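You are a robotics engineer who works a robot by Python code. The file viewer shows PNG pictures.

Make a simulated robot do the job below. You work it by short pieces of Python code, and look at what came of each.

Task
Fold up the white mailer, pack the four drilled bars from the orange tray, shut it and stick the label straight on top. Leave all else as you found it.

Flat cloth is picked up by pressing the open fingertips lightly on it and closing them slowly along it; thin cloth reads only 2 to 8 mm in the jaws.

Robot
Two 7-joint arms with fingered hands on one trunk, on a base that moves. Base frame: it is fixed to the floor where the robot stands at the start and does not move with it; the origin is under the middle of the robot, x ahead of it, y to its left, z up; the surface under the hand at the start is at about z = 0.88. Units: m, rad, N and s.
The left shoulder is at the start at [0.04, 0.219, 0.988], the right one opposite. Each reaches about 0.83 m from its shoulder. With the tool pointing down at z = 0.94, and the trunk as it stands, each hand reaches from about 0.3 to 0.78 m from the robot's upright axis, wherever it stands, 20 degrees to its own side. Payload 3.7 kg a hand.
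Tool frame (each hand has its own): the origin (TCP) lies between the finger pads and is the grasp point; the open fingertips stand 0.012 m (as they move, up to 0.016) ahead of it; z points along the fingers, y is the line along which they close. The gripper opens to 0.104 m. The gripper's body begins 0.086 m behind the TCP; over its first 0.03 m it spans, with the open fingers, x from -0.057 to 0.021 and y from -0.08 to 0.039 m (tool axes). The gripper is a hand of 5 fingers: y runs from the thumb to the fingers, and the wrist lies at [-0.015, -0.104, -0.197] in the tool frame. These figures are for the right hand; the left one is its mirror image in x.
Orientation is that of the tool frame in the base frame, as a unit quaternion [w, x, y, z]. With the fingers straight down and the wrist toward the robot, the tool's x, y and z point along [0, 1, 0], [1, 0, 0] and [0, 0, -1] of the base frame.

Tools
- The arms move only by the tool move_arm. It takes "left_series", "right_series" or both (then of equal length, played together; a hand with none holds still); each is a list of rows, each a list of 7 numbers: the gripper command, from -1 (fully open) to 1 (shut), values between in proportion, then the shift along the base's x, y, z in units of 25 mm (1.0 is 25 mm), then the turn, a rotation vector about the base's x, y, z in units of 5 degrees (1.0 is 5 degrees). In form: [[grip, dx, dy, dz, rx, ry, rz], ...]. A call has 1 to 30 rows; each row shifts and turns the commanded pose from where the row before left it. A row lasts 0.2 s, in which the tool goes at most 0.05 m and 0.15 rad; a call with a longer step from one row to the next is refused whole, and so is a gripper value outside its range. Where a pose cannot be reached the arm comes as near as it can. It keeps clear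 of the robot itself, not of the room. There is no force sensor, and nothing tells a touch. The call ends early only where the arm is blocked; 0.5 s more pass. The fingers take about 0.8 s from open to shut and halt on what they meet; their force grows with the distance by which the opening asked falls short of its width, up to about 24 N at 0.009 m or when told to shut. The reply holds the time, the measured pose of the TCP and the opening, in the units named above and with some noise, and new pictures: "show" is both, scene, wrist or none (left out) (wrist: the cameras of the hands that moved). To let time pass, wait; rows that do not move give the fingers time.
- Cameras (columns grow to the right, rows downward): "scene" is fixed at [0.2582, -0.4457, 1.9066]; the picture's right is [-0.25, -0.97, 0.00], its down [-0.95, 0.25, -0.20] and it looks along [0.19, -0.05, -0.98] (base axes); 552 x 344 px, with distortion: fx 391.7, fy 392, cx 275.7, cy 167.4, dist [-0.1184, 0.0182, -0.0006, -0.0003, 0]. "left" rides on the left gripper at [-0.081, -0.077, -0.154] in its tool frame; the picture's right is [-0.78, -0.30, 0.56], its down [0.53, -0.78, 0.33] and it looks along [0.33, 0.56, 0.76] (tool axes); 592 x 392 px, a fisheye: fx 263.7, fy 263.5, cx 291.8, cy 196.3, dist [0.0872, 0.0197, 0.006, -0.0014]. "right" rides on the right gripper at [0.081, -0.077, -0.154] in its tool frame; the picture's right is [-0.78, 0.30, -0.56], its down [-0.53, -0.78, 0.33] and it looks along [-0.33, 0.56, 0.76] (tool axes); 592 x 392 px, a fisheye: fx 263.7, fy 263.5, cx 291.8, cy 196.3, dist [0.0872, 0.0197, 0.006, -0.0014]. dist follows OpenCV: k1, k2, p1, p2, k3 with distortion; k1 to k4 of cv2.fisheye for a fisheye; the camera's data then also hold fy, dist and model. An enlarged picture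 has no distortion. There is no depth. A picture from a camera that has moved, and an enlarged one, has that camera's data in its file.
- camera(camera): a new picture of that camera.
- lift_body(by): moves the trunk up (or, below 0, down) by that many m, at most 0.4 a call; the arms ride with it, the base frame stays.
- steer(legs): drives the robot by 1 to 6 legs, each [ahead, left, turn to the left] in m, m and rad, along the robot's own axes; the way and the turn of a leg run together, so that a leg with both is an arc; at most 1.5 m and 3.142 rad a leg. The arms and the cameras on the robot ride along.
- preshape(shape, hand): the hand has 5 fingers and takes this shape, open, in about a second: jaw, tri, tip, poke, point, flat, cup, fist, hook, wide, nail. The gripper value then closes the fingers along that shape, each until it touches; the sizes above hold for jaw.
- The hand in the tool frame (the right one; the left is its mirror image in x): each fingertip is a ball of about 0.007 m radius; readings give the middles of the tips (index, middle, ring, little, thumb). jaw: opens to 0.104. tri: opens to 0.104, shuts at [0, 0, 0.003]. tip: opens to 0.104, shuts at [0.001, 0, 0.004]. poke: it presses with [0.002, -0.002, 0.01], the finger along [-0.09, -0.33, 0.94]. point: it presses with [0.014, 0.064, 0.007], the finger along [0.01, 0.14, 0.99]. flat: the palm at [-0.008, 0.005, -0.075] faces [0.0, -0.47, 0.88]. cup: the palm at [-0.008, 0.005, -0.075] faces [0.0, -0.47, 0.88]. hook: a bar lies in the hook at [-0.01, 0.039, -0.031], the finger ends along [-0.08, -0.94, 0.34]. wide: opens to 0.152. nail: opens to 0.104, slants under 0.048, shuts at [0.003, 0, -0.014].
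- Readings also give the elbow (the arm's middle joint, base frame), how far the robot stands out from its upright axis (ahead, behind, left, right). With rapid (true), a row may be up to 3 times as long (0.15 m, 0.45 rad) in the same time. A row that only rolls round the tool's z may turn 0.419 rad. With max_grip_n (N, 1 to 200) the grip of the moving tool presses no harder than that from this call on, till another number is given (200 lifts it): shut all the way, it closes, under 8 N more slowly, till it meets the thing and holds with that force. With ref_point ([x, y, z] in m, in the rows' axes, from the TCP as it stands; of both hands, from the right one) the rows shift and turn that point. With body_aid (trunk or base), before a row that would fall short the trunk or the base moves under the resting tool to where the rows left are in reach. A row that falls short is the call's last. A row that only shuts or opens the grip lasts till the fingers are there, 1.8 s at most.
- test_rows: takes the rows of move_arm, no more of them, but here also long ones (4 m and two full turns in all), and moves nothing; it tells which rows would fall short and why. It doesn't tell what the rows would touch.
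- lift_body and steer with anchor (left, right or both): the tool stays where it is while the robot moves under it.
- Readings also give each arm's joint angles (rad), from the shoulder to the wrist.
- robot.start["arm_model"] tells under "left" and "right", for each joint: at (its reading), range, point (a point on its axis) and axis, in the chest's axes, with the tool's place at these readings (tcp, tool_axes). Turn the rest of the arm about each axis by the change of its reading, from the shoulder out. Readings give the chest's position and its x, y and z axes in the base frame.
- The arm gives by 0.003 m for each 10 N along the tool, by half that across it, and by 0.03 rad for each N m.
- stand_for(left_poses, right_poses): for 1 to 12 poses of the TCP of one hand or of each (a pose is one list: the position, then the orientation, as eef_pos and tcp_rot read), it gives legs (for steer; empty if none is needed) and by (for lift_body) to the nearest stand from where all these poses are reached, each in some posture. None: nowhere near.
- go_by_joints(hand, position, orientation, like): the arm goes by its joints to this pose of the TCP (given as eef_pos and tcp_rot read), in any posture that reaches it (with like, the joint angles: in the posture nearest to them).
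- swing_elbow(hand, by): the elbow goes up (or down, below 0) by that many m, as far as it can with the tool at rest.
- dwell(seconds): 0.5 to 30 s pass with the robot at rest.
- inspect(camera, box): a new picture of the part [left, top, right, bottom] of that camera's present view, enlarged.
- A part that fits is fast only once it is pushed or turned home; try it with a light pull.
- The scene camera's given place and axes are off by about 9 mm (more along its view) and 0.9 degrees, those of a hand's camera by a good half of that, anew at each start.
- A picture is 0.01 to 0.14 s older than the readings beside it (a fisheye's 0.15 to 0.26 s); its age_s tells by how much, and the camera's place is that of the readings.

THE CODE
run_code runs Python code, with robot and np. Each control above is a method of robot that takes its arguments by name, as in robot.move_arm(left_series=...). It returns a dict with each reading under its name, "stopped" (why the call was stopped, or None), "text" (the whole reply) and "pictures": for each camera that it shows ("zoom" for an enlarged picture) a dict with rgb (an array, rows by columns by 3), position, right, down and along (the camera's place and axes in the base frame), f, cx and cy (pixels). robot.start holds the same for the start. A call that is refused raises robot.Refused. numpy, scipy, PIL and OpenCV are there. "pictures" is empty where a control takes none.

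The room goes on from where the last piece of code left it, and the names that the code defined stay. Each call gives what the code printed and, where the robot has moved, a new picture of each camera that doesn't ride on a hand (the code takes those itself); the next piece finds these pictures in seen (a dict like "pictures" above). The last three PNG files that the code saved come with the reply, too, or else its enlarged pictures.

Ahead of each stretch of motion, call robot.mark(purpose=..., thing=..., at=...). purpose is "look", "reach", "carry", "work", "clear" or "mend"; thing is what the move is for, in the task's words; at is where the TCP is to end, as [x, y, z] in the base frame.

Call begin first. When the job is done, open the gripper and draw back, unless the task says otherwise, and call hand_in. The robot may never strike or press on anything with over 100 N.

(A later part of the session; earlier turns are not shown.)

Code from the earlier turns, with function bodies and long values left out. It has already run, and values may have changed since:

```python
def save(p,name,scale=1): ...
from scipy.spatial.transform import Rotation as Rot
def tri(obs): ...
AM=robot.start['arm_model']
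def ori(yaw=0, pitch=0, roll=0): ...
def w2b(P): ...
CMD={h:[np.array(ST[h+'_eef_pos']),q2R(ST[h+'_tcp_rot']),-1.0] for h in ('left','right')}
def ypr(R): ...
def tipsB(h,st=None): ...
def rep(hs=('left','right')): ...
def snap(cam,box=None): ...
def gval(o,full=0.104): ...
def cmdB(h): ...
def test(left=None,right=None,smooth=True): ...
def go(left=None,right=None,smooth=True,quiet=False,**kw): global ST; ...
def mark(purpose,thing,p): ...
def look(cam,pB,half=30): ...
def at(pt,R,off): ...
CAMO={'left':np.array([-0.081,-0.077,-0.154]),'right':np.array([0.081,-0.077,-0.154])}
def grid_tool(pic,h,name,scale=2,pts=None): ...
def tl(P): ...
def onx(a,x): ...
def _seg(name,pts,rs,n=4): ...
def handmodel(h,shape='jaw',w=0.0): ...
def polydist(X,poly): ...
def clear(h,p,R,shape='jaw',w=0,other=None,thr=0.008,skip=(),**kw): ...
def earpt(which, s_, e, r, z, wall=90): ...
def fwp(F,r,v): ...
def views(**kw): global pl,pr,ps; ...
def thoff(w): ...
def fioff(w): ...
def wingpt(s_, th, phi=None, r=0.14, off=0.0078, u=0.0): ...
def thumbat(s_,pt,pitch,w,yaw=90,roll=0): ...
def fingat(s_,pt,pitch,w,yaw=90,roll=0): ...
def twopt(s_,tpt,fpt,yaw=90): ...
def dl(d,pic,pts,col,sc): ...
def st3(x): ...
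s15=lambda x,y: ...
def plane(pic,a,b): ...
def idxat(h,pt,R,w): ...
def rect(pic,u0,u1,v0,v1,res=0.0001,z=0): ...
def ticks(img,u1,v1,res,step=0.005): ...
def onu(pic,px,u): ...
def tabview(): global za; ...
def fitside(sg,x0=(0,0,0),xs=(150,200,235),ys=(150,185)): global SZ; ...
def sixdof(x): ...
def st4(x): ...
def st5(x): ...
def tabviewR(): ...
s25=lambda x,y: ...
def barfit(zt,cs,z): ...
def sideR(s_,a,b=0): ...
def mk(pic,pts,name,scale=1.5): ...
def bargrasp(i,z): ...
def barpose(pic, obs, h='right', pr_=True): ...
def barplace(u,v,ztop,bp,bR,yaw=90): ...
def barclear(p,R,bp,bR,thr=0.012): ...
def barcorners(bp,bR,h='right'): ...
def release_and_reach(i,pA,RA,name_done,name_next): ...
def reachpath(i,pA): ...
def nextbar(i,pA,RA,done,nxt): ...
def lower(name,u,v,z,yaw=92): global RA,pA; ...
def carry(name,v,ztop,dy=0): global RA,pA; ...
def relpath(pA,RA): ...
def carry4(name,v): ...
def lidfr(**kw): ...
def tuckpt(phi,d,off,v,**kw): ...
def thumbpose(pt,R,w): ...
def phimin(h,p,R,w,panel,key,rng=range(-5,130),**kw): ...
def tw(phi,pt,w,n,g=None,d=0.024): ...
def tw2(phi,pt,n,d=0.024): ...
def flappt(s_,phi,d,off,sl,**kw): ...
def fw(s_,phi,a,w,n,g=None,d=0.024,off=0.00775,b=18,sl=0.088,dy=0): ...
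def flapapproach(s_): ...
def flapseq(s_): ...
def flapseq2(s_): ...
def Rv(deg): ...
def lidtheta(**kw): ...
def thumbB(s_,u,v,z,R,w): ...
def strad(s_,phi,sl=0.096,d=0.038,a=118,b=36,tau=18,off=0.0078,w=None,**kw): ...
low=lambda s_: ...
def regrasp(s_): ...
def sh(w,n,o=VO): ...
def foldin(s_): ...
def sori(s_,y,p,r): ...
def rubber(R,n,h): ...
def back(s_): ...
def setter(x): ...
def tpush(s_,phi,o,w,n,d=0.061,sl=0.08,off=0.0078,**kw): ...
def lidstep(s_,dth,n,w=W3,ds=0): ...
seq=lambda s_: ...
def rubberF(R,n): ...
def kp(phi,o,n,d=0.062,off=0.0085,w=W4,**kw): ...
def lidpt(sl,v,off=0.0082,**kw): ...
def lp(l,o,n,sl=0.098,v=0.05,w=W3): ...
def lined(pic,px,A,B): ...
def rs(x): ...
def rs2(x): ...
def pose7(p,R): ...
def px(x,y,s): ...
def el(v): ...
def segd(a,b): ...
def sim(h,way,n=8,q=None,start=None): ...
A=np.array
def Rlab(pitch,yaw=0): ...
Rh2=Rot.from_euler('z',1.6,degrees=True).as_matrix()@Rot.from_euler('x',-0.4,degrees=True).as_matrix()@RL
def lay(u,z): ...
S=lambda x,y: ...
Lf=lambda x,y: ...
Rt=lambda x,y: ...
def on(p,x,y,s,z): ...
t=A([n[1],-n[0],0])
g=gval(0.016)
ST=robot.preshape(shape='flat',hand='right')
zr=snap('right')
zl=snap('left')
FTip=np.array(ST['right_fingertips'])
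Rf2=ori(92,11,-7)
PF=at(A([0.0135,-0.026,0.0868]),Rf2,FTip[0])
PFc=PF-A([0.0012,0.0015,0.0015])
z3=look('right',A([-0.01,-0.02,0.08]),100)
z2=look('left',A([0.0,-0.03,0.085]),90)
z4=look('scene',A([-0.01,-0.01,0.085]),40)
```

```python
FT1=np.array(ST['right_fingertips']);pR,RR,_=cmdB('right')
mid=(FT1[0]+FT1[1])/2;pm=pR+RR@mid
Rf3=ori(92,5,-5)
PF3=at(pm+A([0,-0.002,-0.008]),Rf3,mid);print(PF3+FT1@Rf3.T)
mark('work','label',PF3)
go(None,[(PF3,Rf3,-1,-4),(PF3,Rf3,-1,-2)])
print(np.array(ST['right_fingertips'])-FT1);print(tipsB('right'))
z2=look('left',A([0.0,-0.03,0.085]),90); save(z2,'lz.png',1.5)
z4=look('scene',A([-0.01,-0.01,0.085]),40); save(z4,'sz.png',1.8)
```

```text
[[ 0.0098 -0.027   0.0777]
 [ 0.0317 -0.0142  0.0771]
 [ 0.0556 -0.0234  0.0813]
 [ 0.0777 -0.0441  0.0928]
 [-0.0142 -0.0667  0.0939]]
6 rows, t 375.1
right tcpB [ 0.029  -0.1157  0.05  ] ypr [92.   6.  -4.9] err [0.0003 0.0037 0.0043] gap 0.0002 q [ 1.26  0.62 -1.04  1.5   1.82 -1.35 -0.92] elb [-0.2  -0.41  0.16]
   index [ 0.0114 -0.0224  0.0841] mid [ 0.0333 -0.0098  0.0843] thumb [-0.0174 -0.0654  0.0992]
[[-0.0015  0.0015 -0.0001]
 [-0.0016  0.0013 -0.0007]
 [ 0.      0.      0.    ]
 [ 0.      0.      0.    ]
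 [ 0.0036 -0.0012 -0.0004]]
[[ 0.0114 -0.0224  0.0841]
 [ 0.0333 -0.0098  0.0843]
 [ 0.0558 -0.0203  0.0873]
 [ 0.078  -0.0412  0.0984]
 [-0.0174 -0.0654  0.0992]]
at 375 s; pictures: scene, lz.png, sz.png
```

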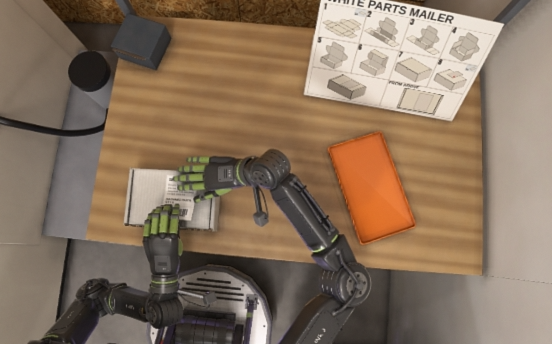

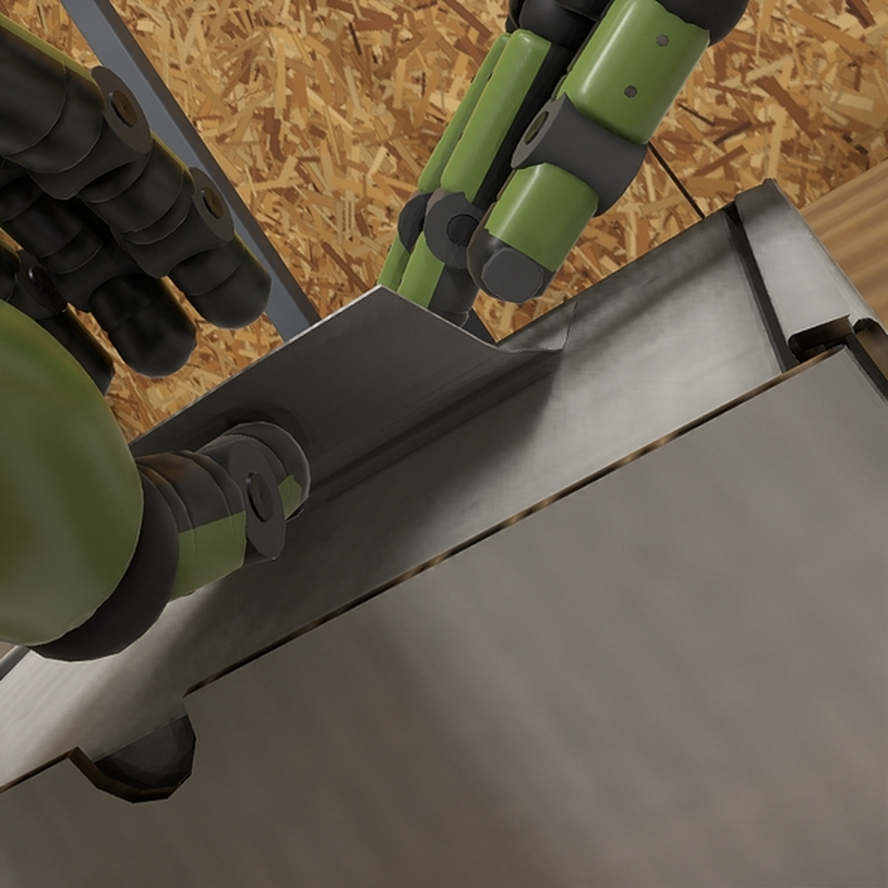

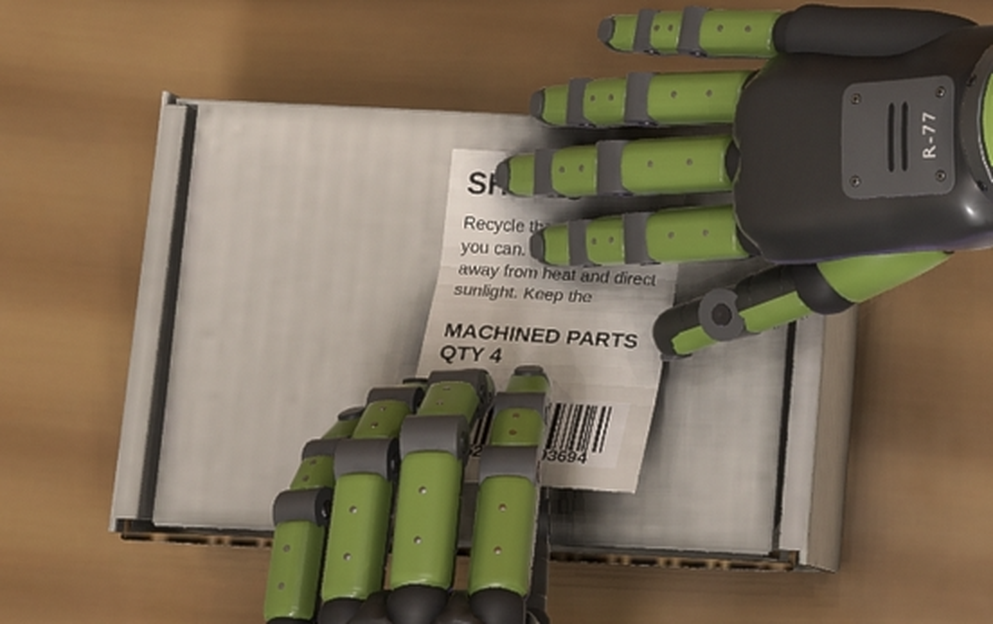

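```python
pC=w2b(CMD['left'][0]);PF4=PF3+A([0,-0.0005,-0.003])
PL3=pC-0.008*t
mark('clear','label',PL3)
go([(pC,Rh2,g,-2),(PL3,Rh2,g,-4)],[(PF4,Rf3,-1,-2),(PF4,Rf3,-1,-4)])
print('L thumb',np.array(ST['left_fingertips'])[4]);print(np.array(ST['right_fingertips'])-FT1)
z3=look('right',A([-0.03,-0.02,0.09]),70); save(z3,'rz.png',1.5)
z2=look('left',A([0.0,-0.03,0.085]),90); save(z2,'lz.png',1.5)
z4=look('scene',A([-0.01,-0.01,0.085]),40); save(z4,'sz.png',1.8)
```

```text
6 rows, t 376.8
left tcpB [-0.0564 -0.0206  0.1088] ypr [ 1.4 62.   2.2] err [ 0.0031 -0.0004 -0.0022] gap 0.0161 q [ 0.41  0.11 -1.21  2.3  -1.18 -1.53  0.84] elb [-0.28  0.23 -0.06]
   index [-0.046  -0.0265  0.1196] mid [-0.0454 -0.0102  0.1209] thumb [-0.0617 -0.02    0.0917]
right tcpB [ 0.0286 -0.1147  0.0497] ypr [92.1  7.  -5.2] err [-0.      0.0051  0.007 ] gap 0.0962 q [ 1.25  0.62 -1.03  1.5   1.82 -1.34 -0.93] elb [-0.2  -0.41  0.15]
   index [ 0.0099 -0.0235  0.0862] mid [ 0.0318 -0.0116  0.0852] thumb [-0.0181 -0.0654  0.0996]
L thumb [ 0.0001 -0.0176  0.0034]
[[-0.0008  0.0003 -0.0012]
 [-0.0007 -0.0009 -0.0005]
 [ 0.      0.      0.    ]
 [ 0.      0.      0.    ]
 [ 0.0036 -0.0012 -0.0004]]
at 377 s; pictures: scene, rz.png, lz.png, sz.png
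```

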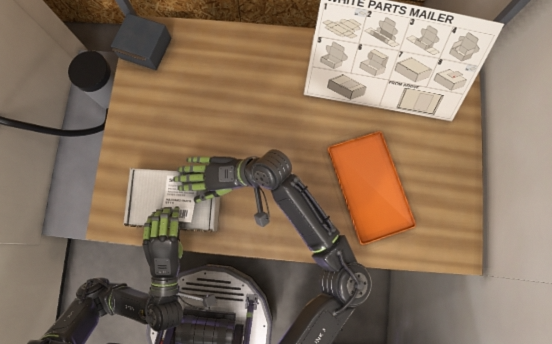

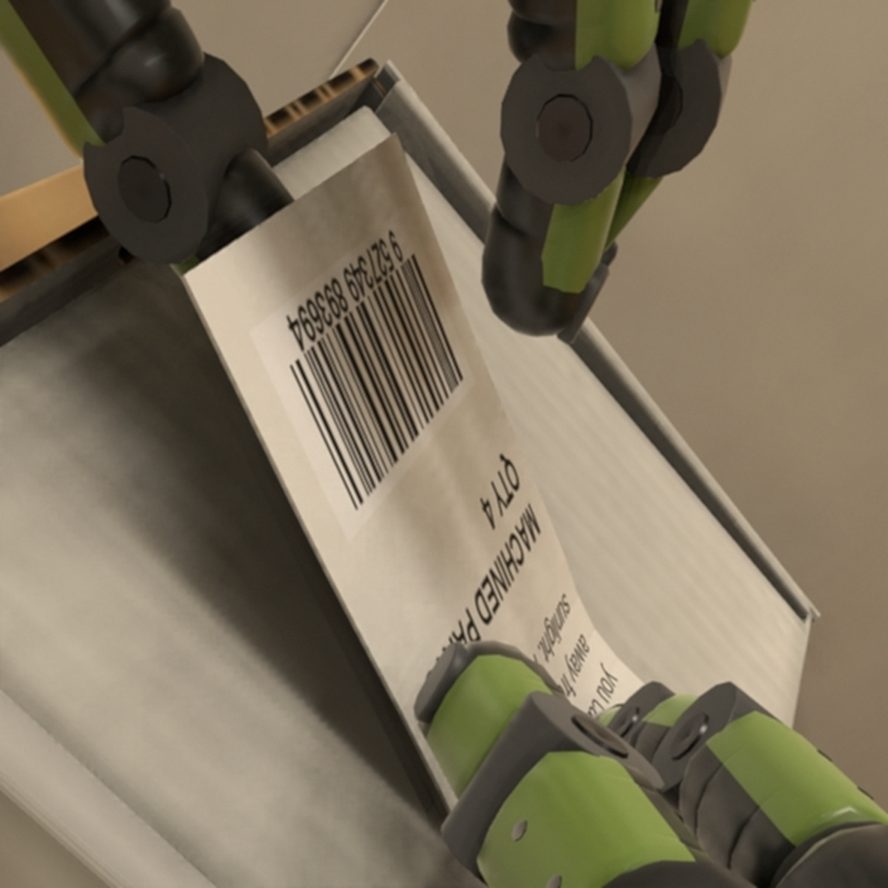

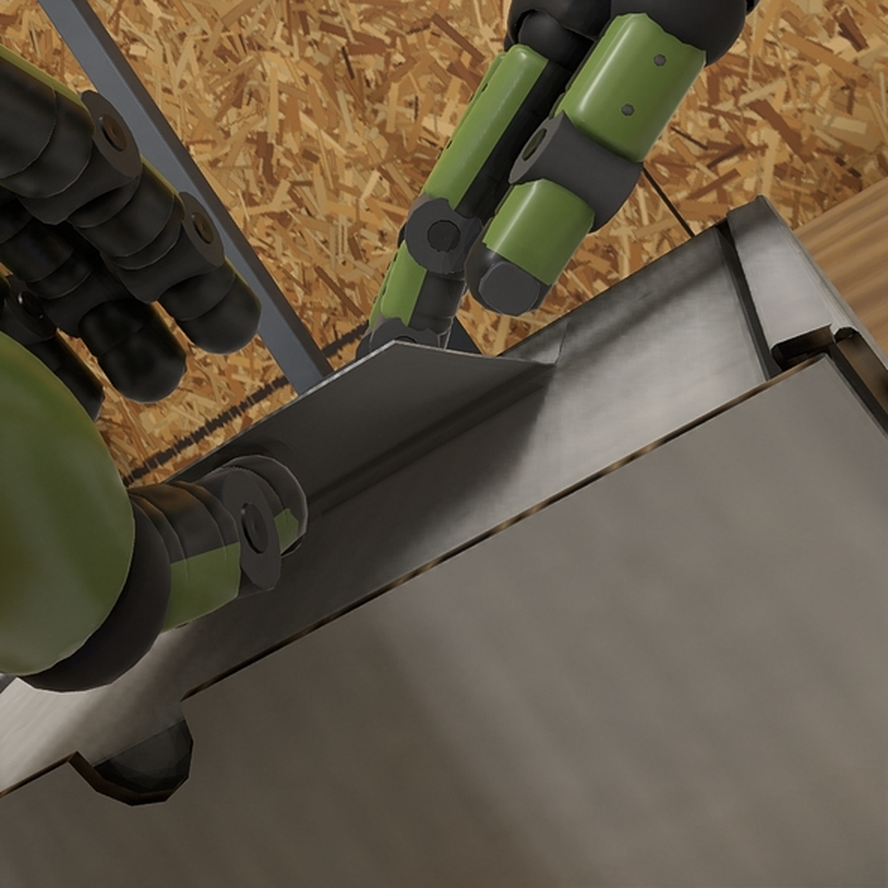

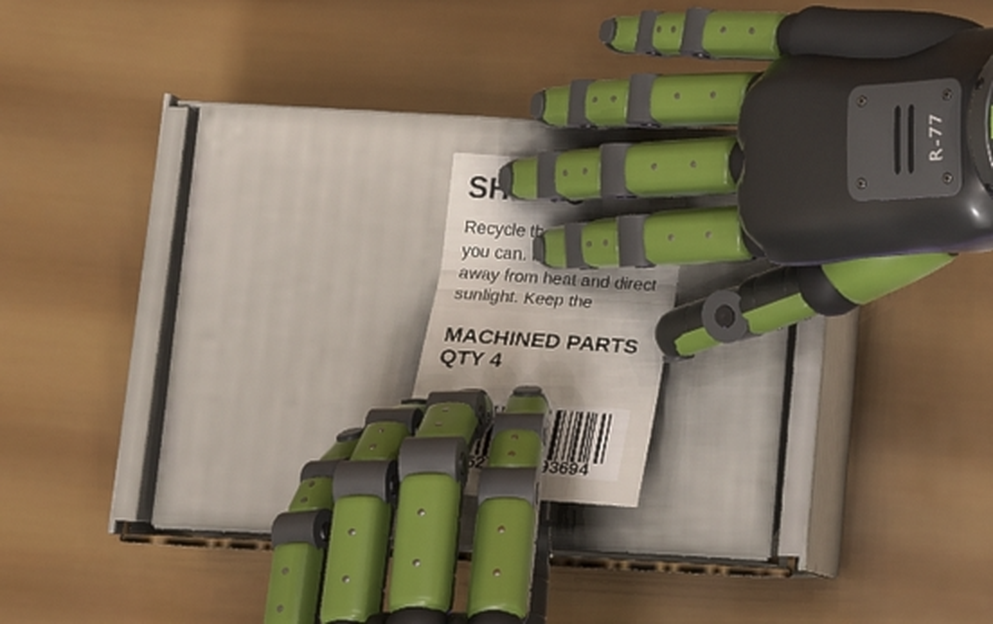

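```python
th=tipsB('left')[4]
z3=look('right',th+A([0.003,-0.003,0.003]),33); save(z3,'rz.png',1.5)
z2=look('left',th+A([0.003,0,0.003]),33); save(z2,'lz.png',1.5)
z4=look('scene',th+A([0.003,0,0.003]),18); save(z4,'sz.png',1.5)
```

```text
at 377 s; pictures: rz.png, lz.png, sz.png
```

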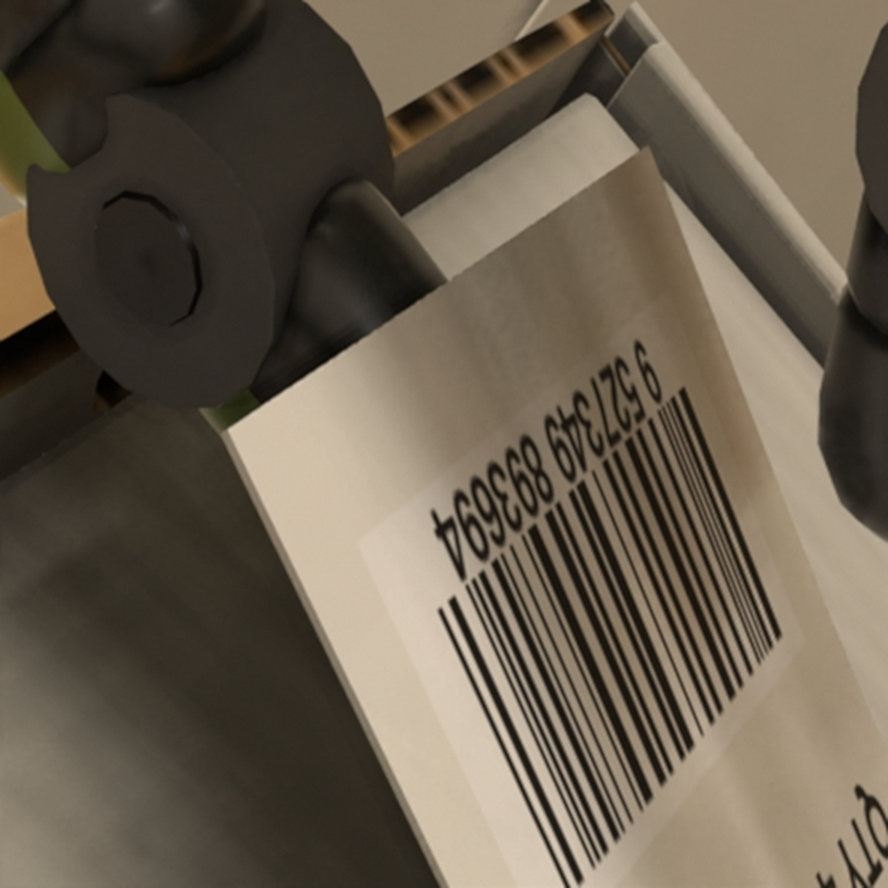

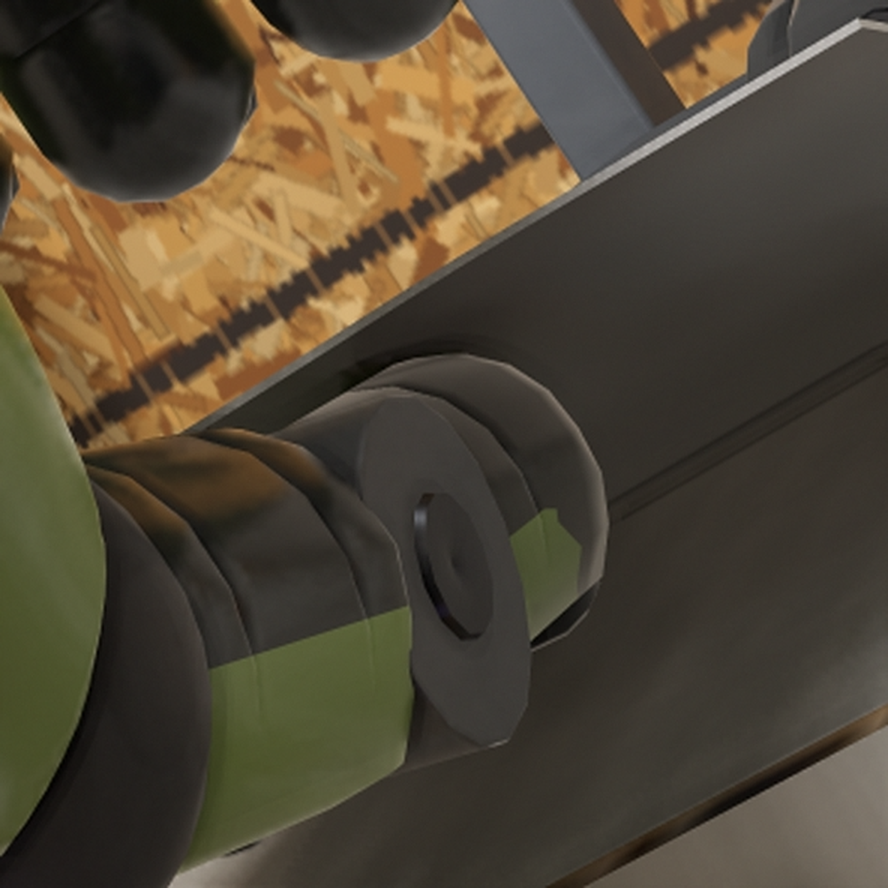

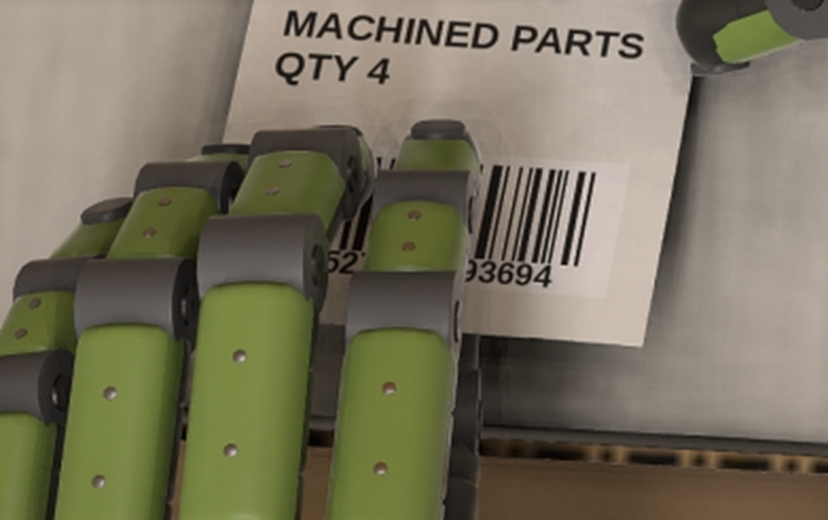

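```python
X,e=tri([(z2,px(458,565,1.5)),(z3,px(150,258,1.5))]);print('knuckle cap',w2b(X),e)
pC,RC,_=cmdB('left');thT=A([0,-0.0165,0.003])
ct=pC+RC@thT  # commanded ball centre
print('ball',ct, 'ranges',np.round(AM['left']['range'],2))
def peel(dp,back=0,up=0):
    R=Rot.from_rotvec(np.radians(dp)*A([-t[1],t[0],0])).as_matrix()@RC
    c=ct-t*(0.0072*np.radians(dp)+back)+A([0,0,up])
    return c-R@thT,R
W_=[peel(d,0,0.002*d/30) for d in (10,20,30,40)]
for p,R in W_: print(ypr(R),p,'tips',(p+np.array(ST['left_fingertips'])@R.T)[[0,1,4]].ravel())
sim('left',W_)
test([(p,R,g,-2) for p,R in W_],None);
```

```text
knuckle cap [-0.08   -0.0272  0.0913] [np.float64(2.7268564101152278e-05), np.float64(2.7268564101115835e-05)]
ball [-0.0646 -0.0198  0.095 ] ranges [[-1.15  2.97]
 [-0.4   2.57]
 [-2.57  2.57]
 [ 0.03  2.51]
 [-2.86  2.86]
 [-2.01  2.01]
 [-3.    3.  ]]
[ 0.7815 52.0198  2.465 ] [-0.0581 -0.0203  0.1105] tips [-0.0459 -0.0262  0.1194 -0.0451 -0.0099  0.1205 -0.0662 -0.0196  0.0946]
[ 0.3195 42.0153  2.8151] [-0.0569 -0.0203  0.1096] tips [-0.0434 -0.0262  0.1162 -0.0423 -0.01    0.1172 -0.0677 -0.0195  0.0953]
[-0.1965 32.0055  3.0796] [-0.056  -0.0203  0.1083] tips [-0.0415 -0.0263  0.1124 -0.0403 -0.01    0.1133 -0.0691 -0.0195  0.0961]
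[-0.7508 21.9917  3.2505] [-0.0555 -0.0203  0.1066] tips [-0.0405 -0.0263  0.1082 -0.0392 -0.01    0.1089 -0.0705 -0.0195  0.0969]
[-0.058 -0.02   0.111] [ 0.42  0.   -1.13  2.34 -1.02 -1.64  0.67] e 0.0002 m 0.18 elb [-0.28  0.19 -0.06] wr [-0.28 -0.01  0.15] table dist 0.145
[-0.057 -0.02   0.11 ] [ 0.45 -0.11 -1.02  2.34 -0.88 -1.77  0.52] e 0.0002 m 0.17 elb [-0.27  0.16 -0.05] wr [-0.27 -0.01  0.19] table dist 0.139
[-0.056 -0.02   0.108] [ 0.49 -0.22 -0.9   2.31 -0.78 -1.9   0.4 ] e 0.0002 m 0.10 elb [-0.26  0.12 -0.04] wr [-0.25 -0.01  0.22] table dist 0.130
[-0.055 -0.02   0.107] [ 0.48 -0.35 -0.76  2.26 -0.75 -1.96  0.25] e 0.0073 m 0.05 elb [-0.27  0.09 -0.03] wr [-0.23 -0.01  0.25] table dist 0.127
8 rows: left hand would fall short: row 8 (row 8: the arm would meet the robot's body; short by 0.001 m and 0.087 rad; another posture of the arm reaches the last pose; with body_aid the robot looks for a place from which the rows are in reach)
left fingertips at the last pose, as now bent (base frame): [[0.398, -0.255, 0.99], [0.403, -0.239, 0.991], [0.407, -0.223, 0.996], [0.408, -0.209, 1.009], [0.371, -0.24, 0.98]]
at 377 s; pictures: scene
```

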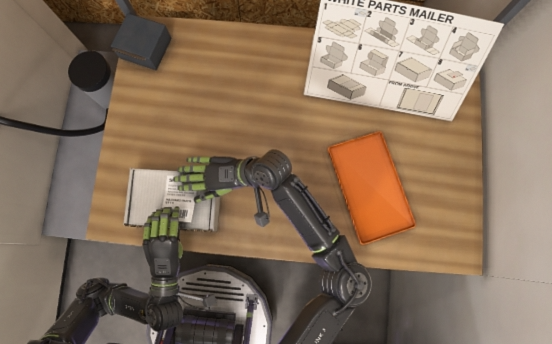

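```python
W_=[peel(d,-0.001*d/30,0.001*d/30) for d in (10,20,29)]
mark('clear','label',W_[-1][0])
go([(p,R,g,-2) for p,R in W_],None)
rep(('right',));print('L thumb',np.array(ST['left_fingertips'])[4])
z3=look('right',A([-0.04,-0.02,0.09]),60); save(z3,'rz.png',1.5)
z2=look('left',A([-0.03,-0.03,0.085]),90); save(z2,'lz.png',1.5)
z4=look('scene',A([-0.01,-0.01,0.085]),40); save(z4,'sz.png',1.8)
```

```text
6 rows, t 378.5
left tcpB [-0.0552 -0.0221  0.1084] ypr [-0.5 32.8  3.4] err [-0.0001 -0.0018  0.0009] gap 0.016 q [ 0.63 -0.1  -0.97  2.32 -0.65 -2.01  0.56] elb [-0.22  0.16 -0.02]
   index [-0.0408 -0.0282  0.1127] mid [-0.0395 -0.0119  0.1137] thumb [-0.0671 -0.0209  0.0976]
right tcpB [ 0.0285 -0.1139  0.0493] ypr [92.3  7.1 -5.2] err [-0.0001  0.0059  0.0066] gap 0.0962 q [ 1.25  0.62 -1.03  1.5   1.83 -1.34 -0.93] elb [-0.2  -0.41  0.15]
   index [ 0.0095 -0.0232  0.0856] mid [ 0.0323 -0.0109  0.0833] thumb [-0.0184 -0.0648  0.0992]
L thumb [ 0.0005 -0.0159  0.0027]
at 379 s; pictures: scene, rz.png, lz.png, sz.png
```

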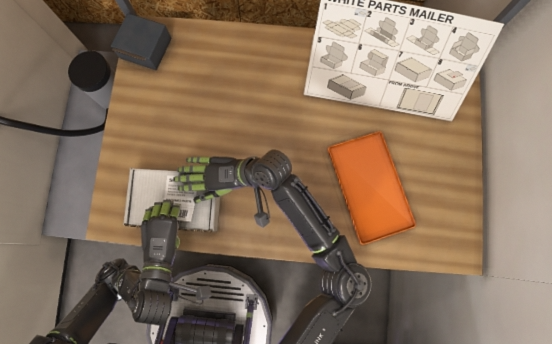

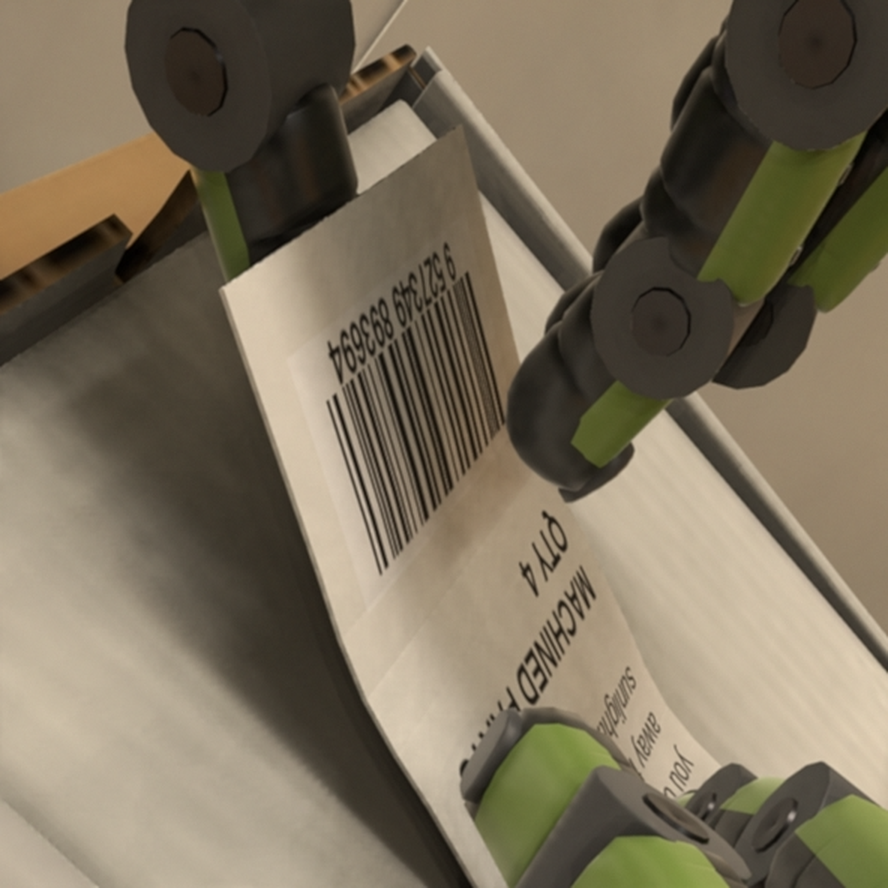

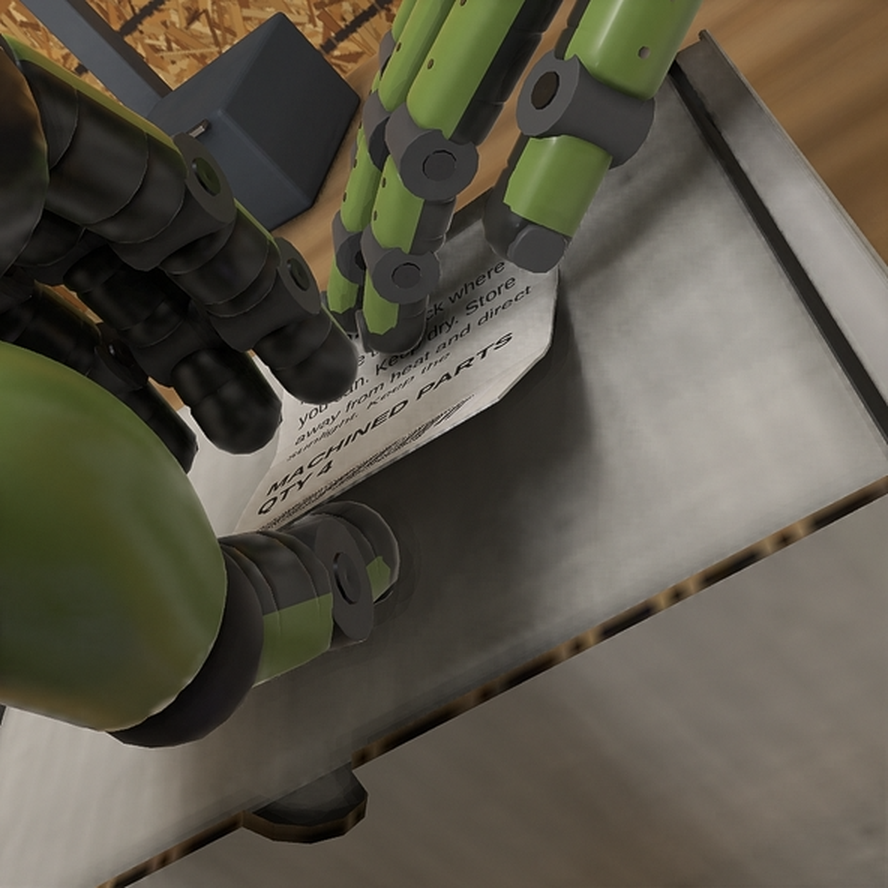

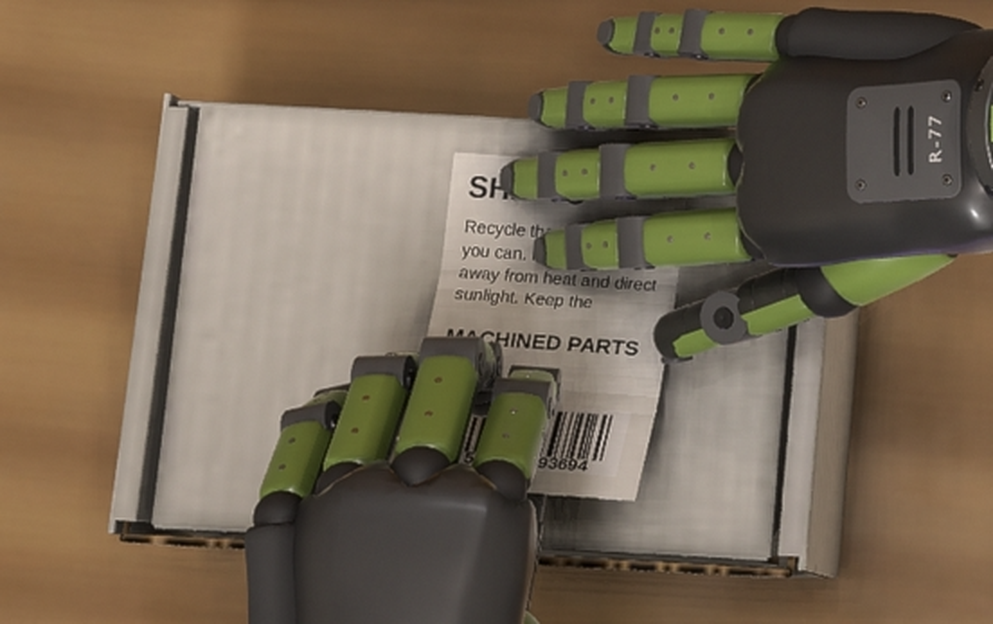

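```python
Rx=ori(0,45,2);Px=A([-0.088,-0.021,0.099])-Rx@thT
sim('left',[(Px,Rx)])
r=test([(Px,Rx,g,0.007)],None)
if 'every row' in r['text']:
    mark('clear','label',Px)
    go([(Px,Rx,g,0.007)],None)
    z3=look('right',A([-0.04,-0.02,0.09]),70); save(z3,'rz.png',1.5)
    z2=look('left',A([-0.03,-0.03,0.085]),90); save(z2,'lz.png',1.5)
    z4=look('scene',A([-0.01,-0.01,0.085]),40); save(z4,'sz.png',1.8)
```

```text
[-0.078 -0.021  0.113] [ 0.53 -0.04 -1.16  2.39 -0.91 -1.87  0.63] e 0.0000 m 0.05 elb [-0.25  0.18 -0.04] wr [-0.29 -0.01  0.18] table dist 0.108
4 rows: every row is in reach
left fingertips at the last pose, as now bent (base frame): [[0.374, -0.249, 1.002], [0.378, -0.233, 1.003], [0.381, -0.217, 1.007], [0.378, -0.201, 1.018], [0.354, -0.237, 0.981]]
4 rows, t 380.0
left tcpB [-0.0795 -0.0212  0.1116] ypr [-0.2 45.   2.3] err [-0.0011  0.0003 -0.0012] gap 0.016 q [ 0.6  -0.01 -1.2   2.4  -0.87 -1.94  0.67] elb [-0.23  0.18 -0.03]
   index [-0.0665 -0.0272  0.1189] mid [-0.0653 -0.011   0.1199] thumb [-0.0889 -0.0201  0.0985]
at 380 s; pictures: scene, rz.png, lz.png, sz.png
```

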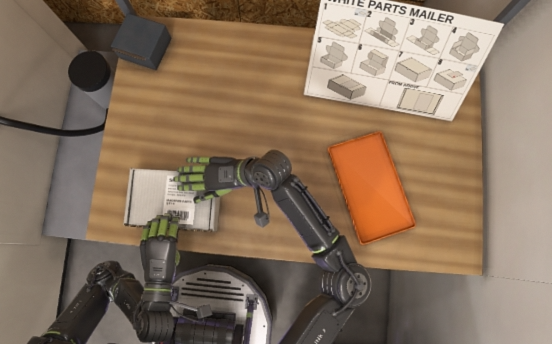

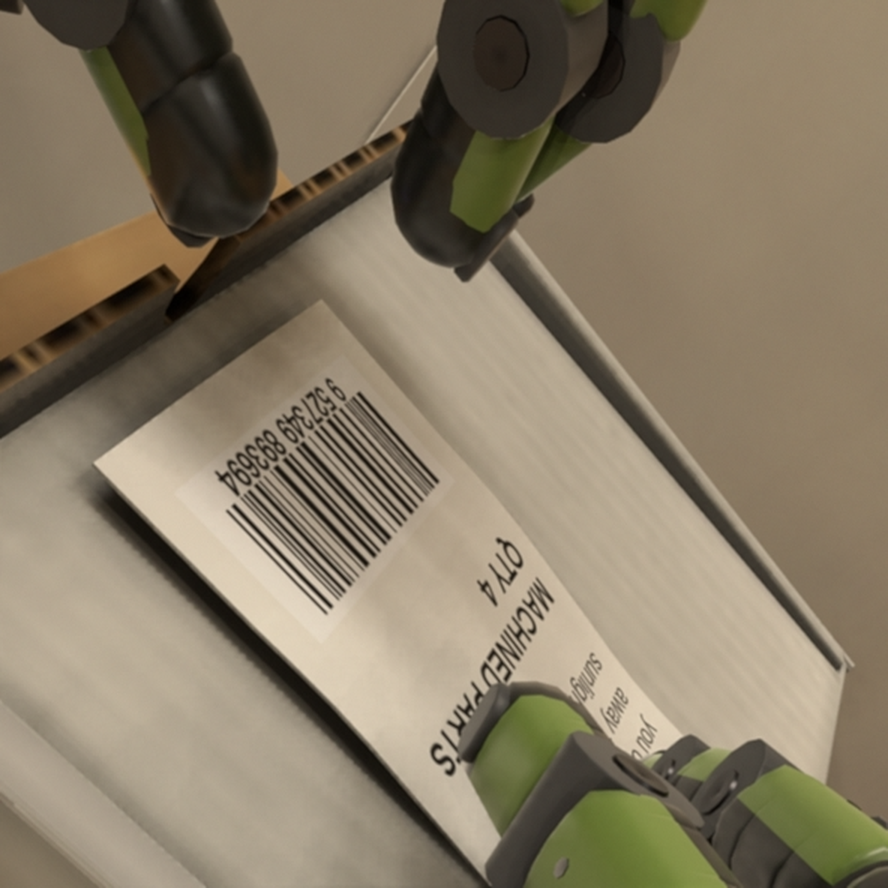

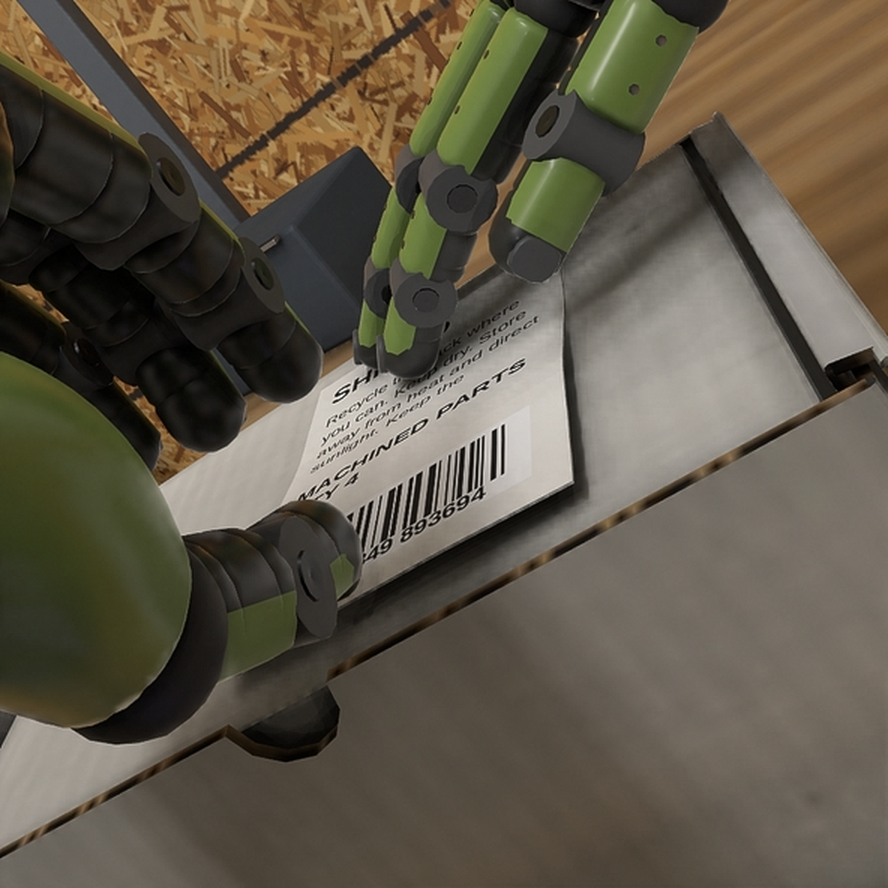

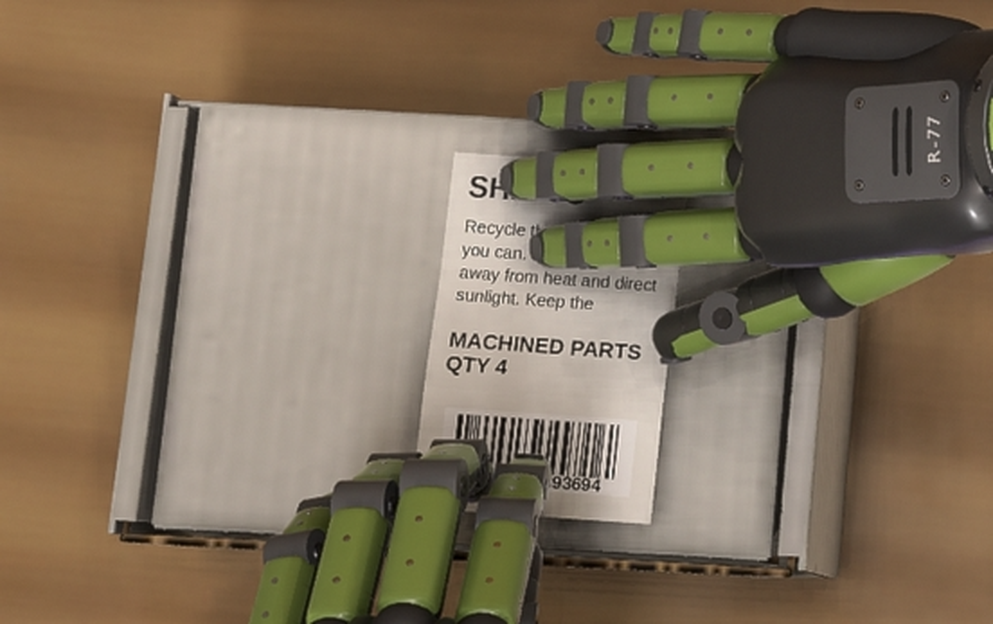

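```python
wl=[(A([-0.058,0.035,0.14]),ori(12,56,0)),(A([0.015,0.125,0.165]),ori(13,56,0)),(A([0.085,0.20,0.185]),ori(0,52,0))]
sim('left',wl)
wayL=[(wl[0][0],wl[0][1],gval(0.025),0.022),(wl[1][0],wl[1][1],gval(0.06),0.035),(wl[2][0],wl[2][1],-1,0.035)]
for (p,R),w in zip(wl,(0.025,0.06,0.104)): print(clear('left',p,R,'jaw',w,thr=0.03))
r=test(wayL,None)
if 'every row' in r['text']:
    mark('clear','label',wl[2][0])
    go(wayL,None)
    z4=look('scene',A([-0.01,-0.01,0.085]),40); save(z4,'sz.png',1.8)
```

```text
[-0.058  0.035  0.14 ] [ 0.64  0.1  -1.21  2.39 -1.09 -1.93  0.73] e 0.0002 m 0.07 elb [-0.22  0.22 -0.02] wr [-0.28  0.    0.16] table dist 0.087
[0.015 0.125 0.165] [ 0.67  0.39 -0.86  2.44 -0.69 -1.74  0.81] e 0.0000 m 0.07 elb [-0.21  0.31 -0.  ] wr [-0.2   0.09  0.19] table dist 0.083
[0.085 0.2   0.185] [ 0.64  0.77 -0.45  2.33 -0.   -1.27  0.87] e 0.0000 m 0.07 elb [-0.24  0.42  0.05] wr [-0.13  0.22  0.22] table dist 0.099



10 rows: every row is in reach
left fingertips at the last pose, as now bent (base frame): [[0.59, -0.08, 1.077], [0.595, -0.064, 1.077], [0.597, -0.048, 1.08], [0.593, -0.031, 1.089], [0.573, -0.069, 1.053]]
10 rows, t 383.1
left tcpB [0.0863 0.1985 0.1847] ypr [-0.3 51.9 -0.1] err [ 0.0013 -0.0015 -0.0003] gap 0.098 q [ 0.57  0.63 -0.32  2.33 -0.   -1.27  0.7 ] elb [-0.24  0.39  0.02]
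   index [0.1246 0.1918 0.229 ] mid [0.126  0.2092 0.2283] thumb [0.051  0.1984 0.1384]
at 383 s; pictures: scene, sz.png
```

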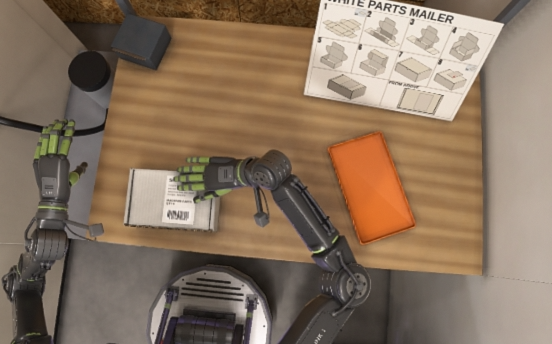

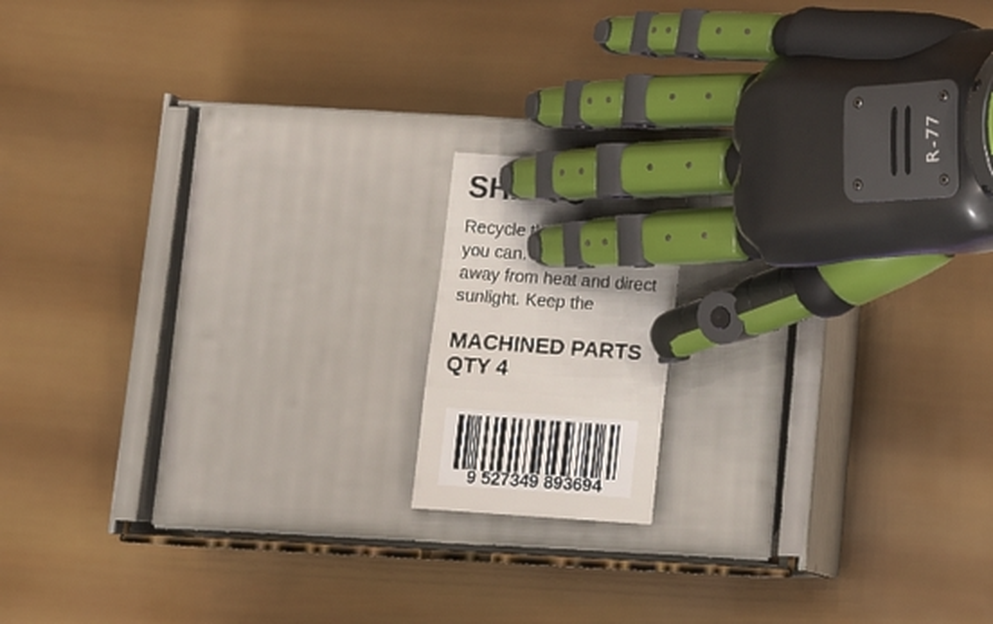

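```python
D1=PF4-0.0365*t+A([0,-0.002,0]);D2=PF4-0.0735*t+A([0,-0.002,-0.001])
def hop(a,b): return [(a+A([0,0,0.014]),Rf3,-1,0.008),((a+b)/2+A([0,0,0.022]),Rf3,-1,0.02),(b+A([0,0,0.015]),Rf3,-1,0.02),(b,Rf3,-1,0.005),(b,Rf3,-1,-3)]
r=test(None,hop(PF4,D1)+hop(D1,D2))
mark('work','label',D1)
go(None,hop(PF4,D1))
z3=look('right',A([-0.04,-0.02,0.08]),80); save(z3,'rz.png',1.5)
z4=look('scene',A([-0.01,-0.01,0.085]),40); save(z4,'sz.png',1.8)
```

```text
20 rows: every row is in reach
right fingertips at the last pose, as now bent (base frame): [[0.377, -0.248, 0.957], [0.401, -0.243, 0.955], [0.42, -0.256, 0.96], [0.435, -0.283, 0.972], [0.338, -0.28, 0.973]]
10 rows, t 387.4
right tcpB [-0.0069 -0.1181  0.0465] ypr [91.1  6.8 -4.9] err [0.0009 0.0028 0.0038] gap 0.0001 q [ 1.22  0.71 -1.03  1.68  1.82 -1.29 -0.83] elb [-0.22 -0.43  0.15]
   index [-0.0236 -0.0249  0.0824] mid [-0.0016 -0.014   0.0805] thumb [-0.0525 -0.0677  0.0964]
at 388 s; pictures: scene, rz.png, sz.png
```

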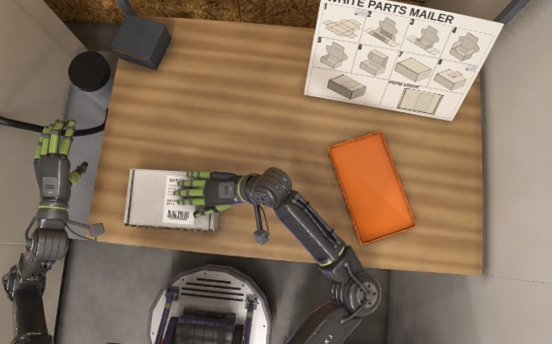

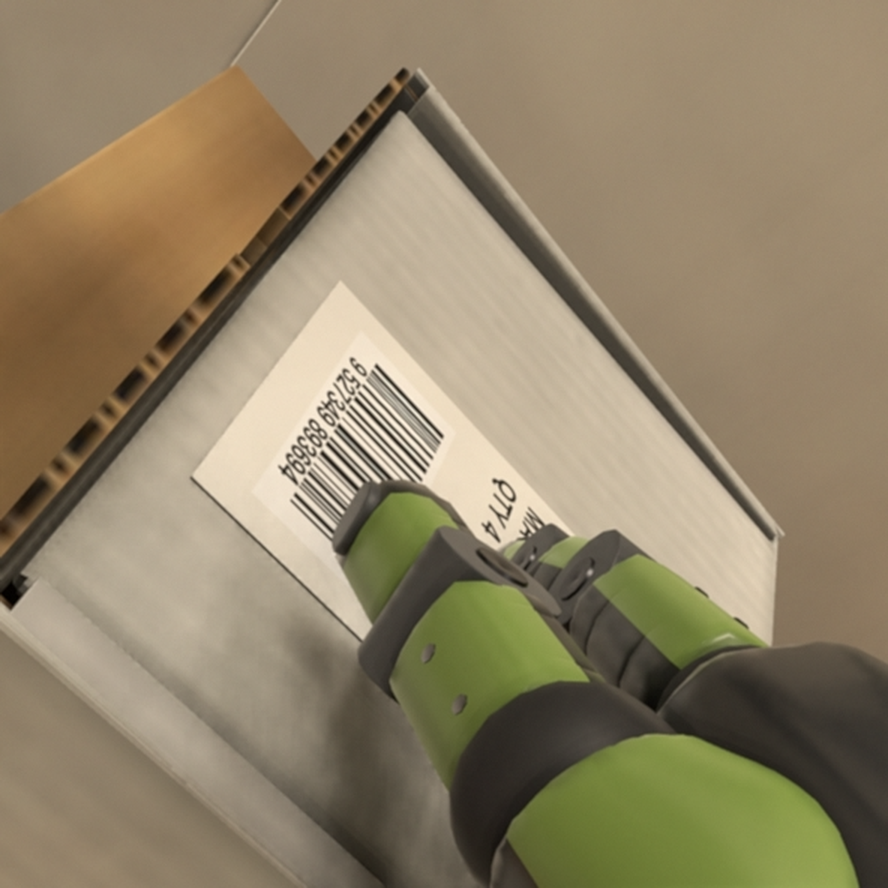

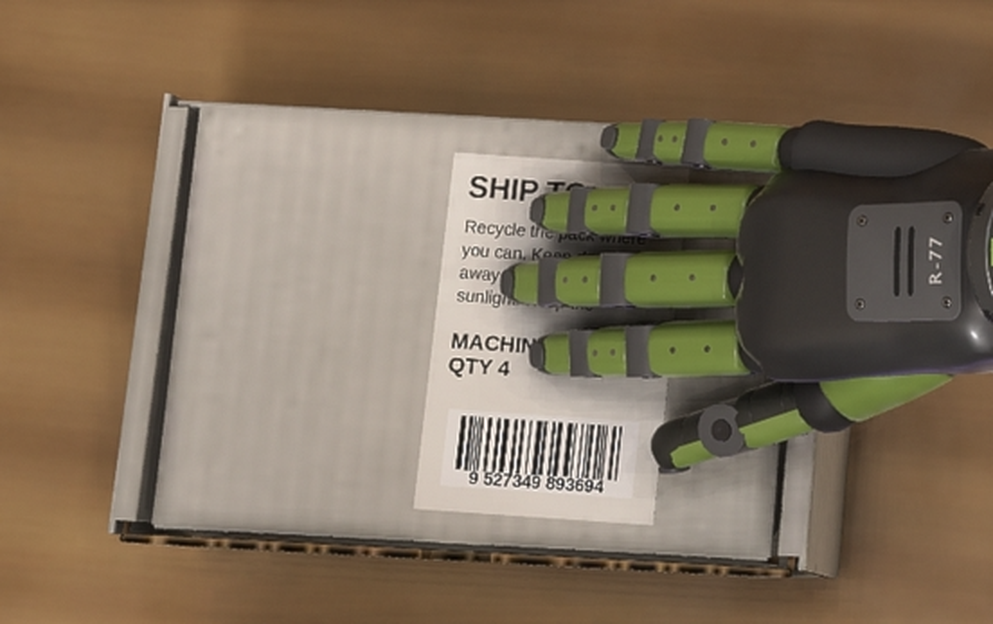

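```python
mark('work','label',D2)
go(None,hop(D1,D2))
print(tipsB('right'))
z3=look('right',A([-0.06,-0.03,0.08]),80); save(z3,'rz.png',1.5)
z4=look('scene',A([-0.01,-0.01,0.085]),40); save(z4,'sz.png',1.8)
```

```text
10 rows, t 390.5
right tcpB [-0.0454 -0.1158  0.0464] ypr [92.   6.1 -4.9] err [-0.0006  0.0042  0.0047] gap 0.0001 q [ 1.18  0.78 -1.02  1.85  1.8  -1.27 -0.75] elb [-0.24 -0.44  0.15]
   index [-0.0635 -0.0225  0.0813] mid [-0.0408 -0.0095  0.0817] thumb [-0.0918 -0.0656  0.0957]
[[-0.0635 -0.0225  0.0813]
 [-0.0408 -0.0095  0.0817]
 [-0.0185 -0.0204  0.0839]
 [ 0.0036 -0.0414  0.0949]
 [-0.0918 -0.0656  0.0957]]
at 391 s; pictures: scene, rz.png, sz.png
```

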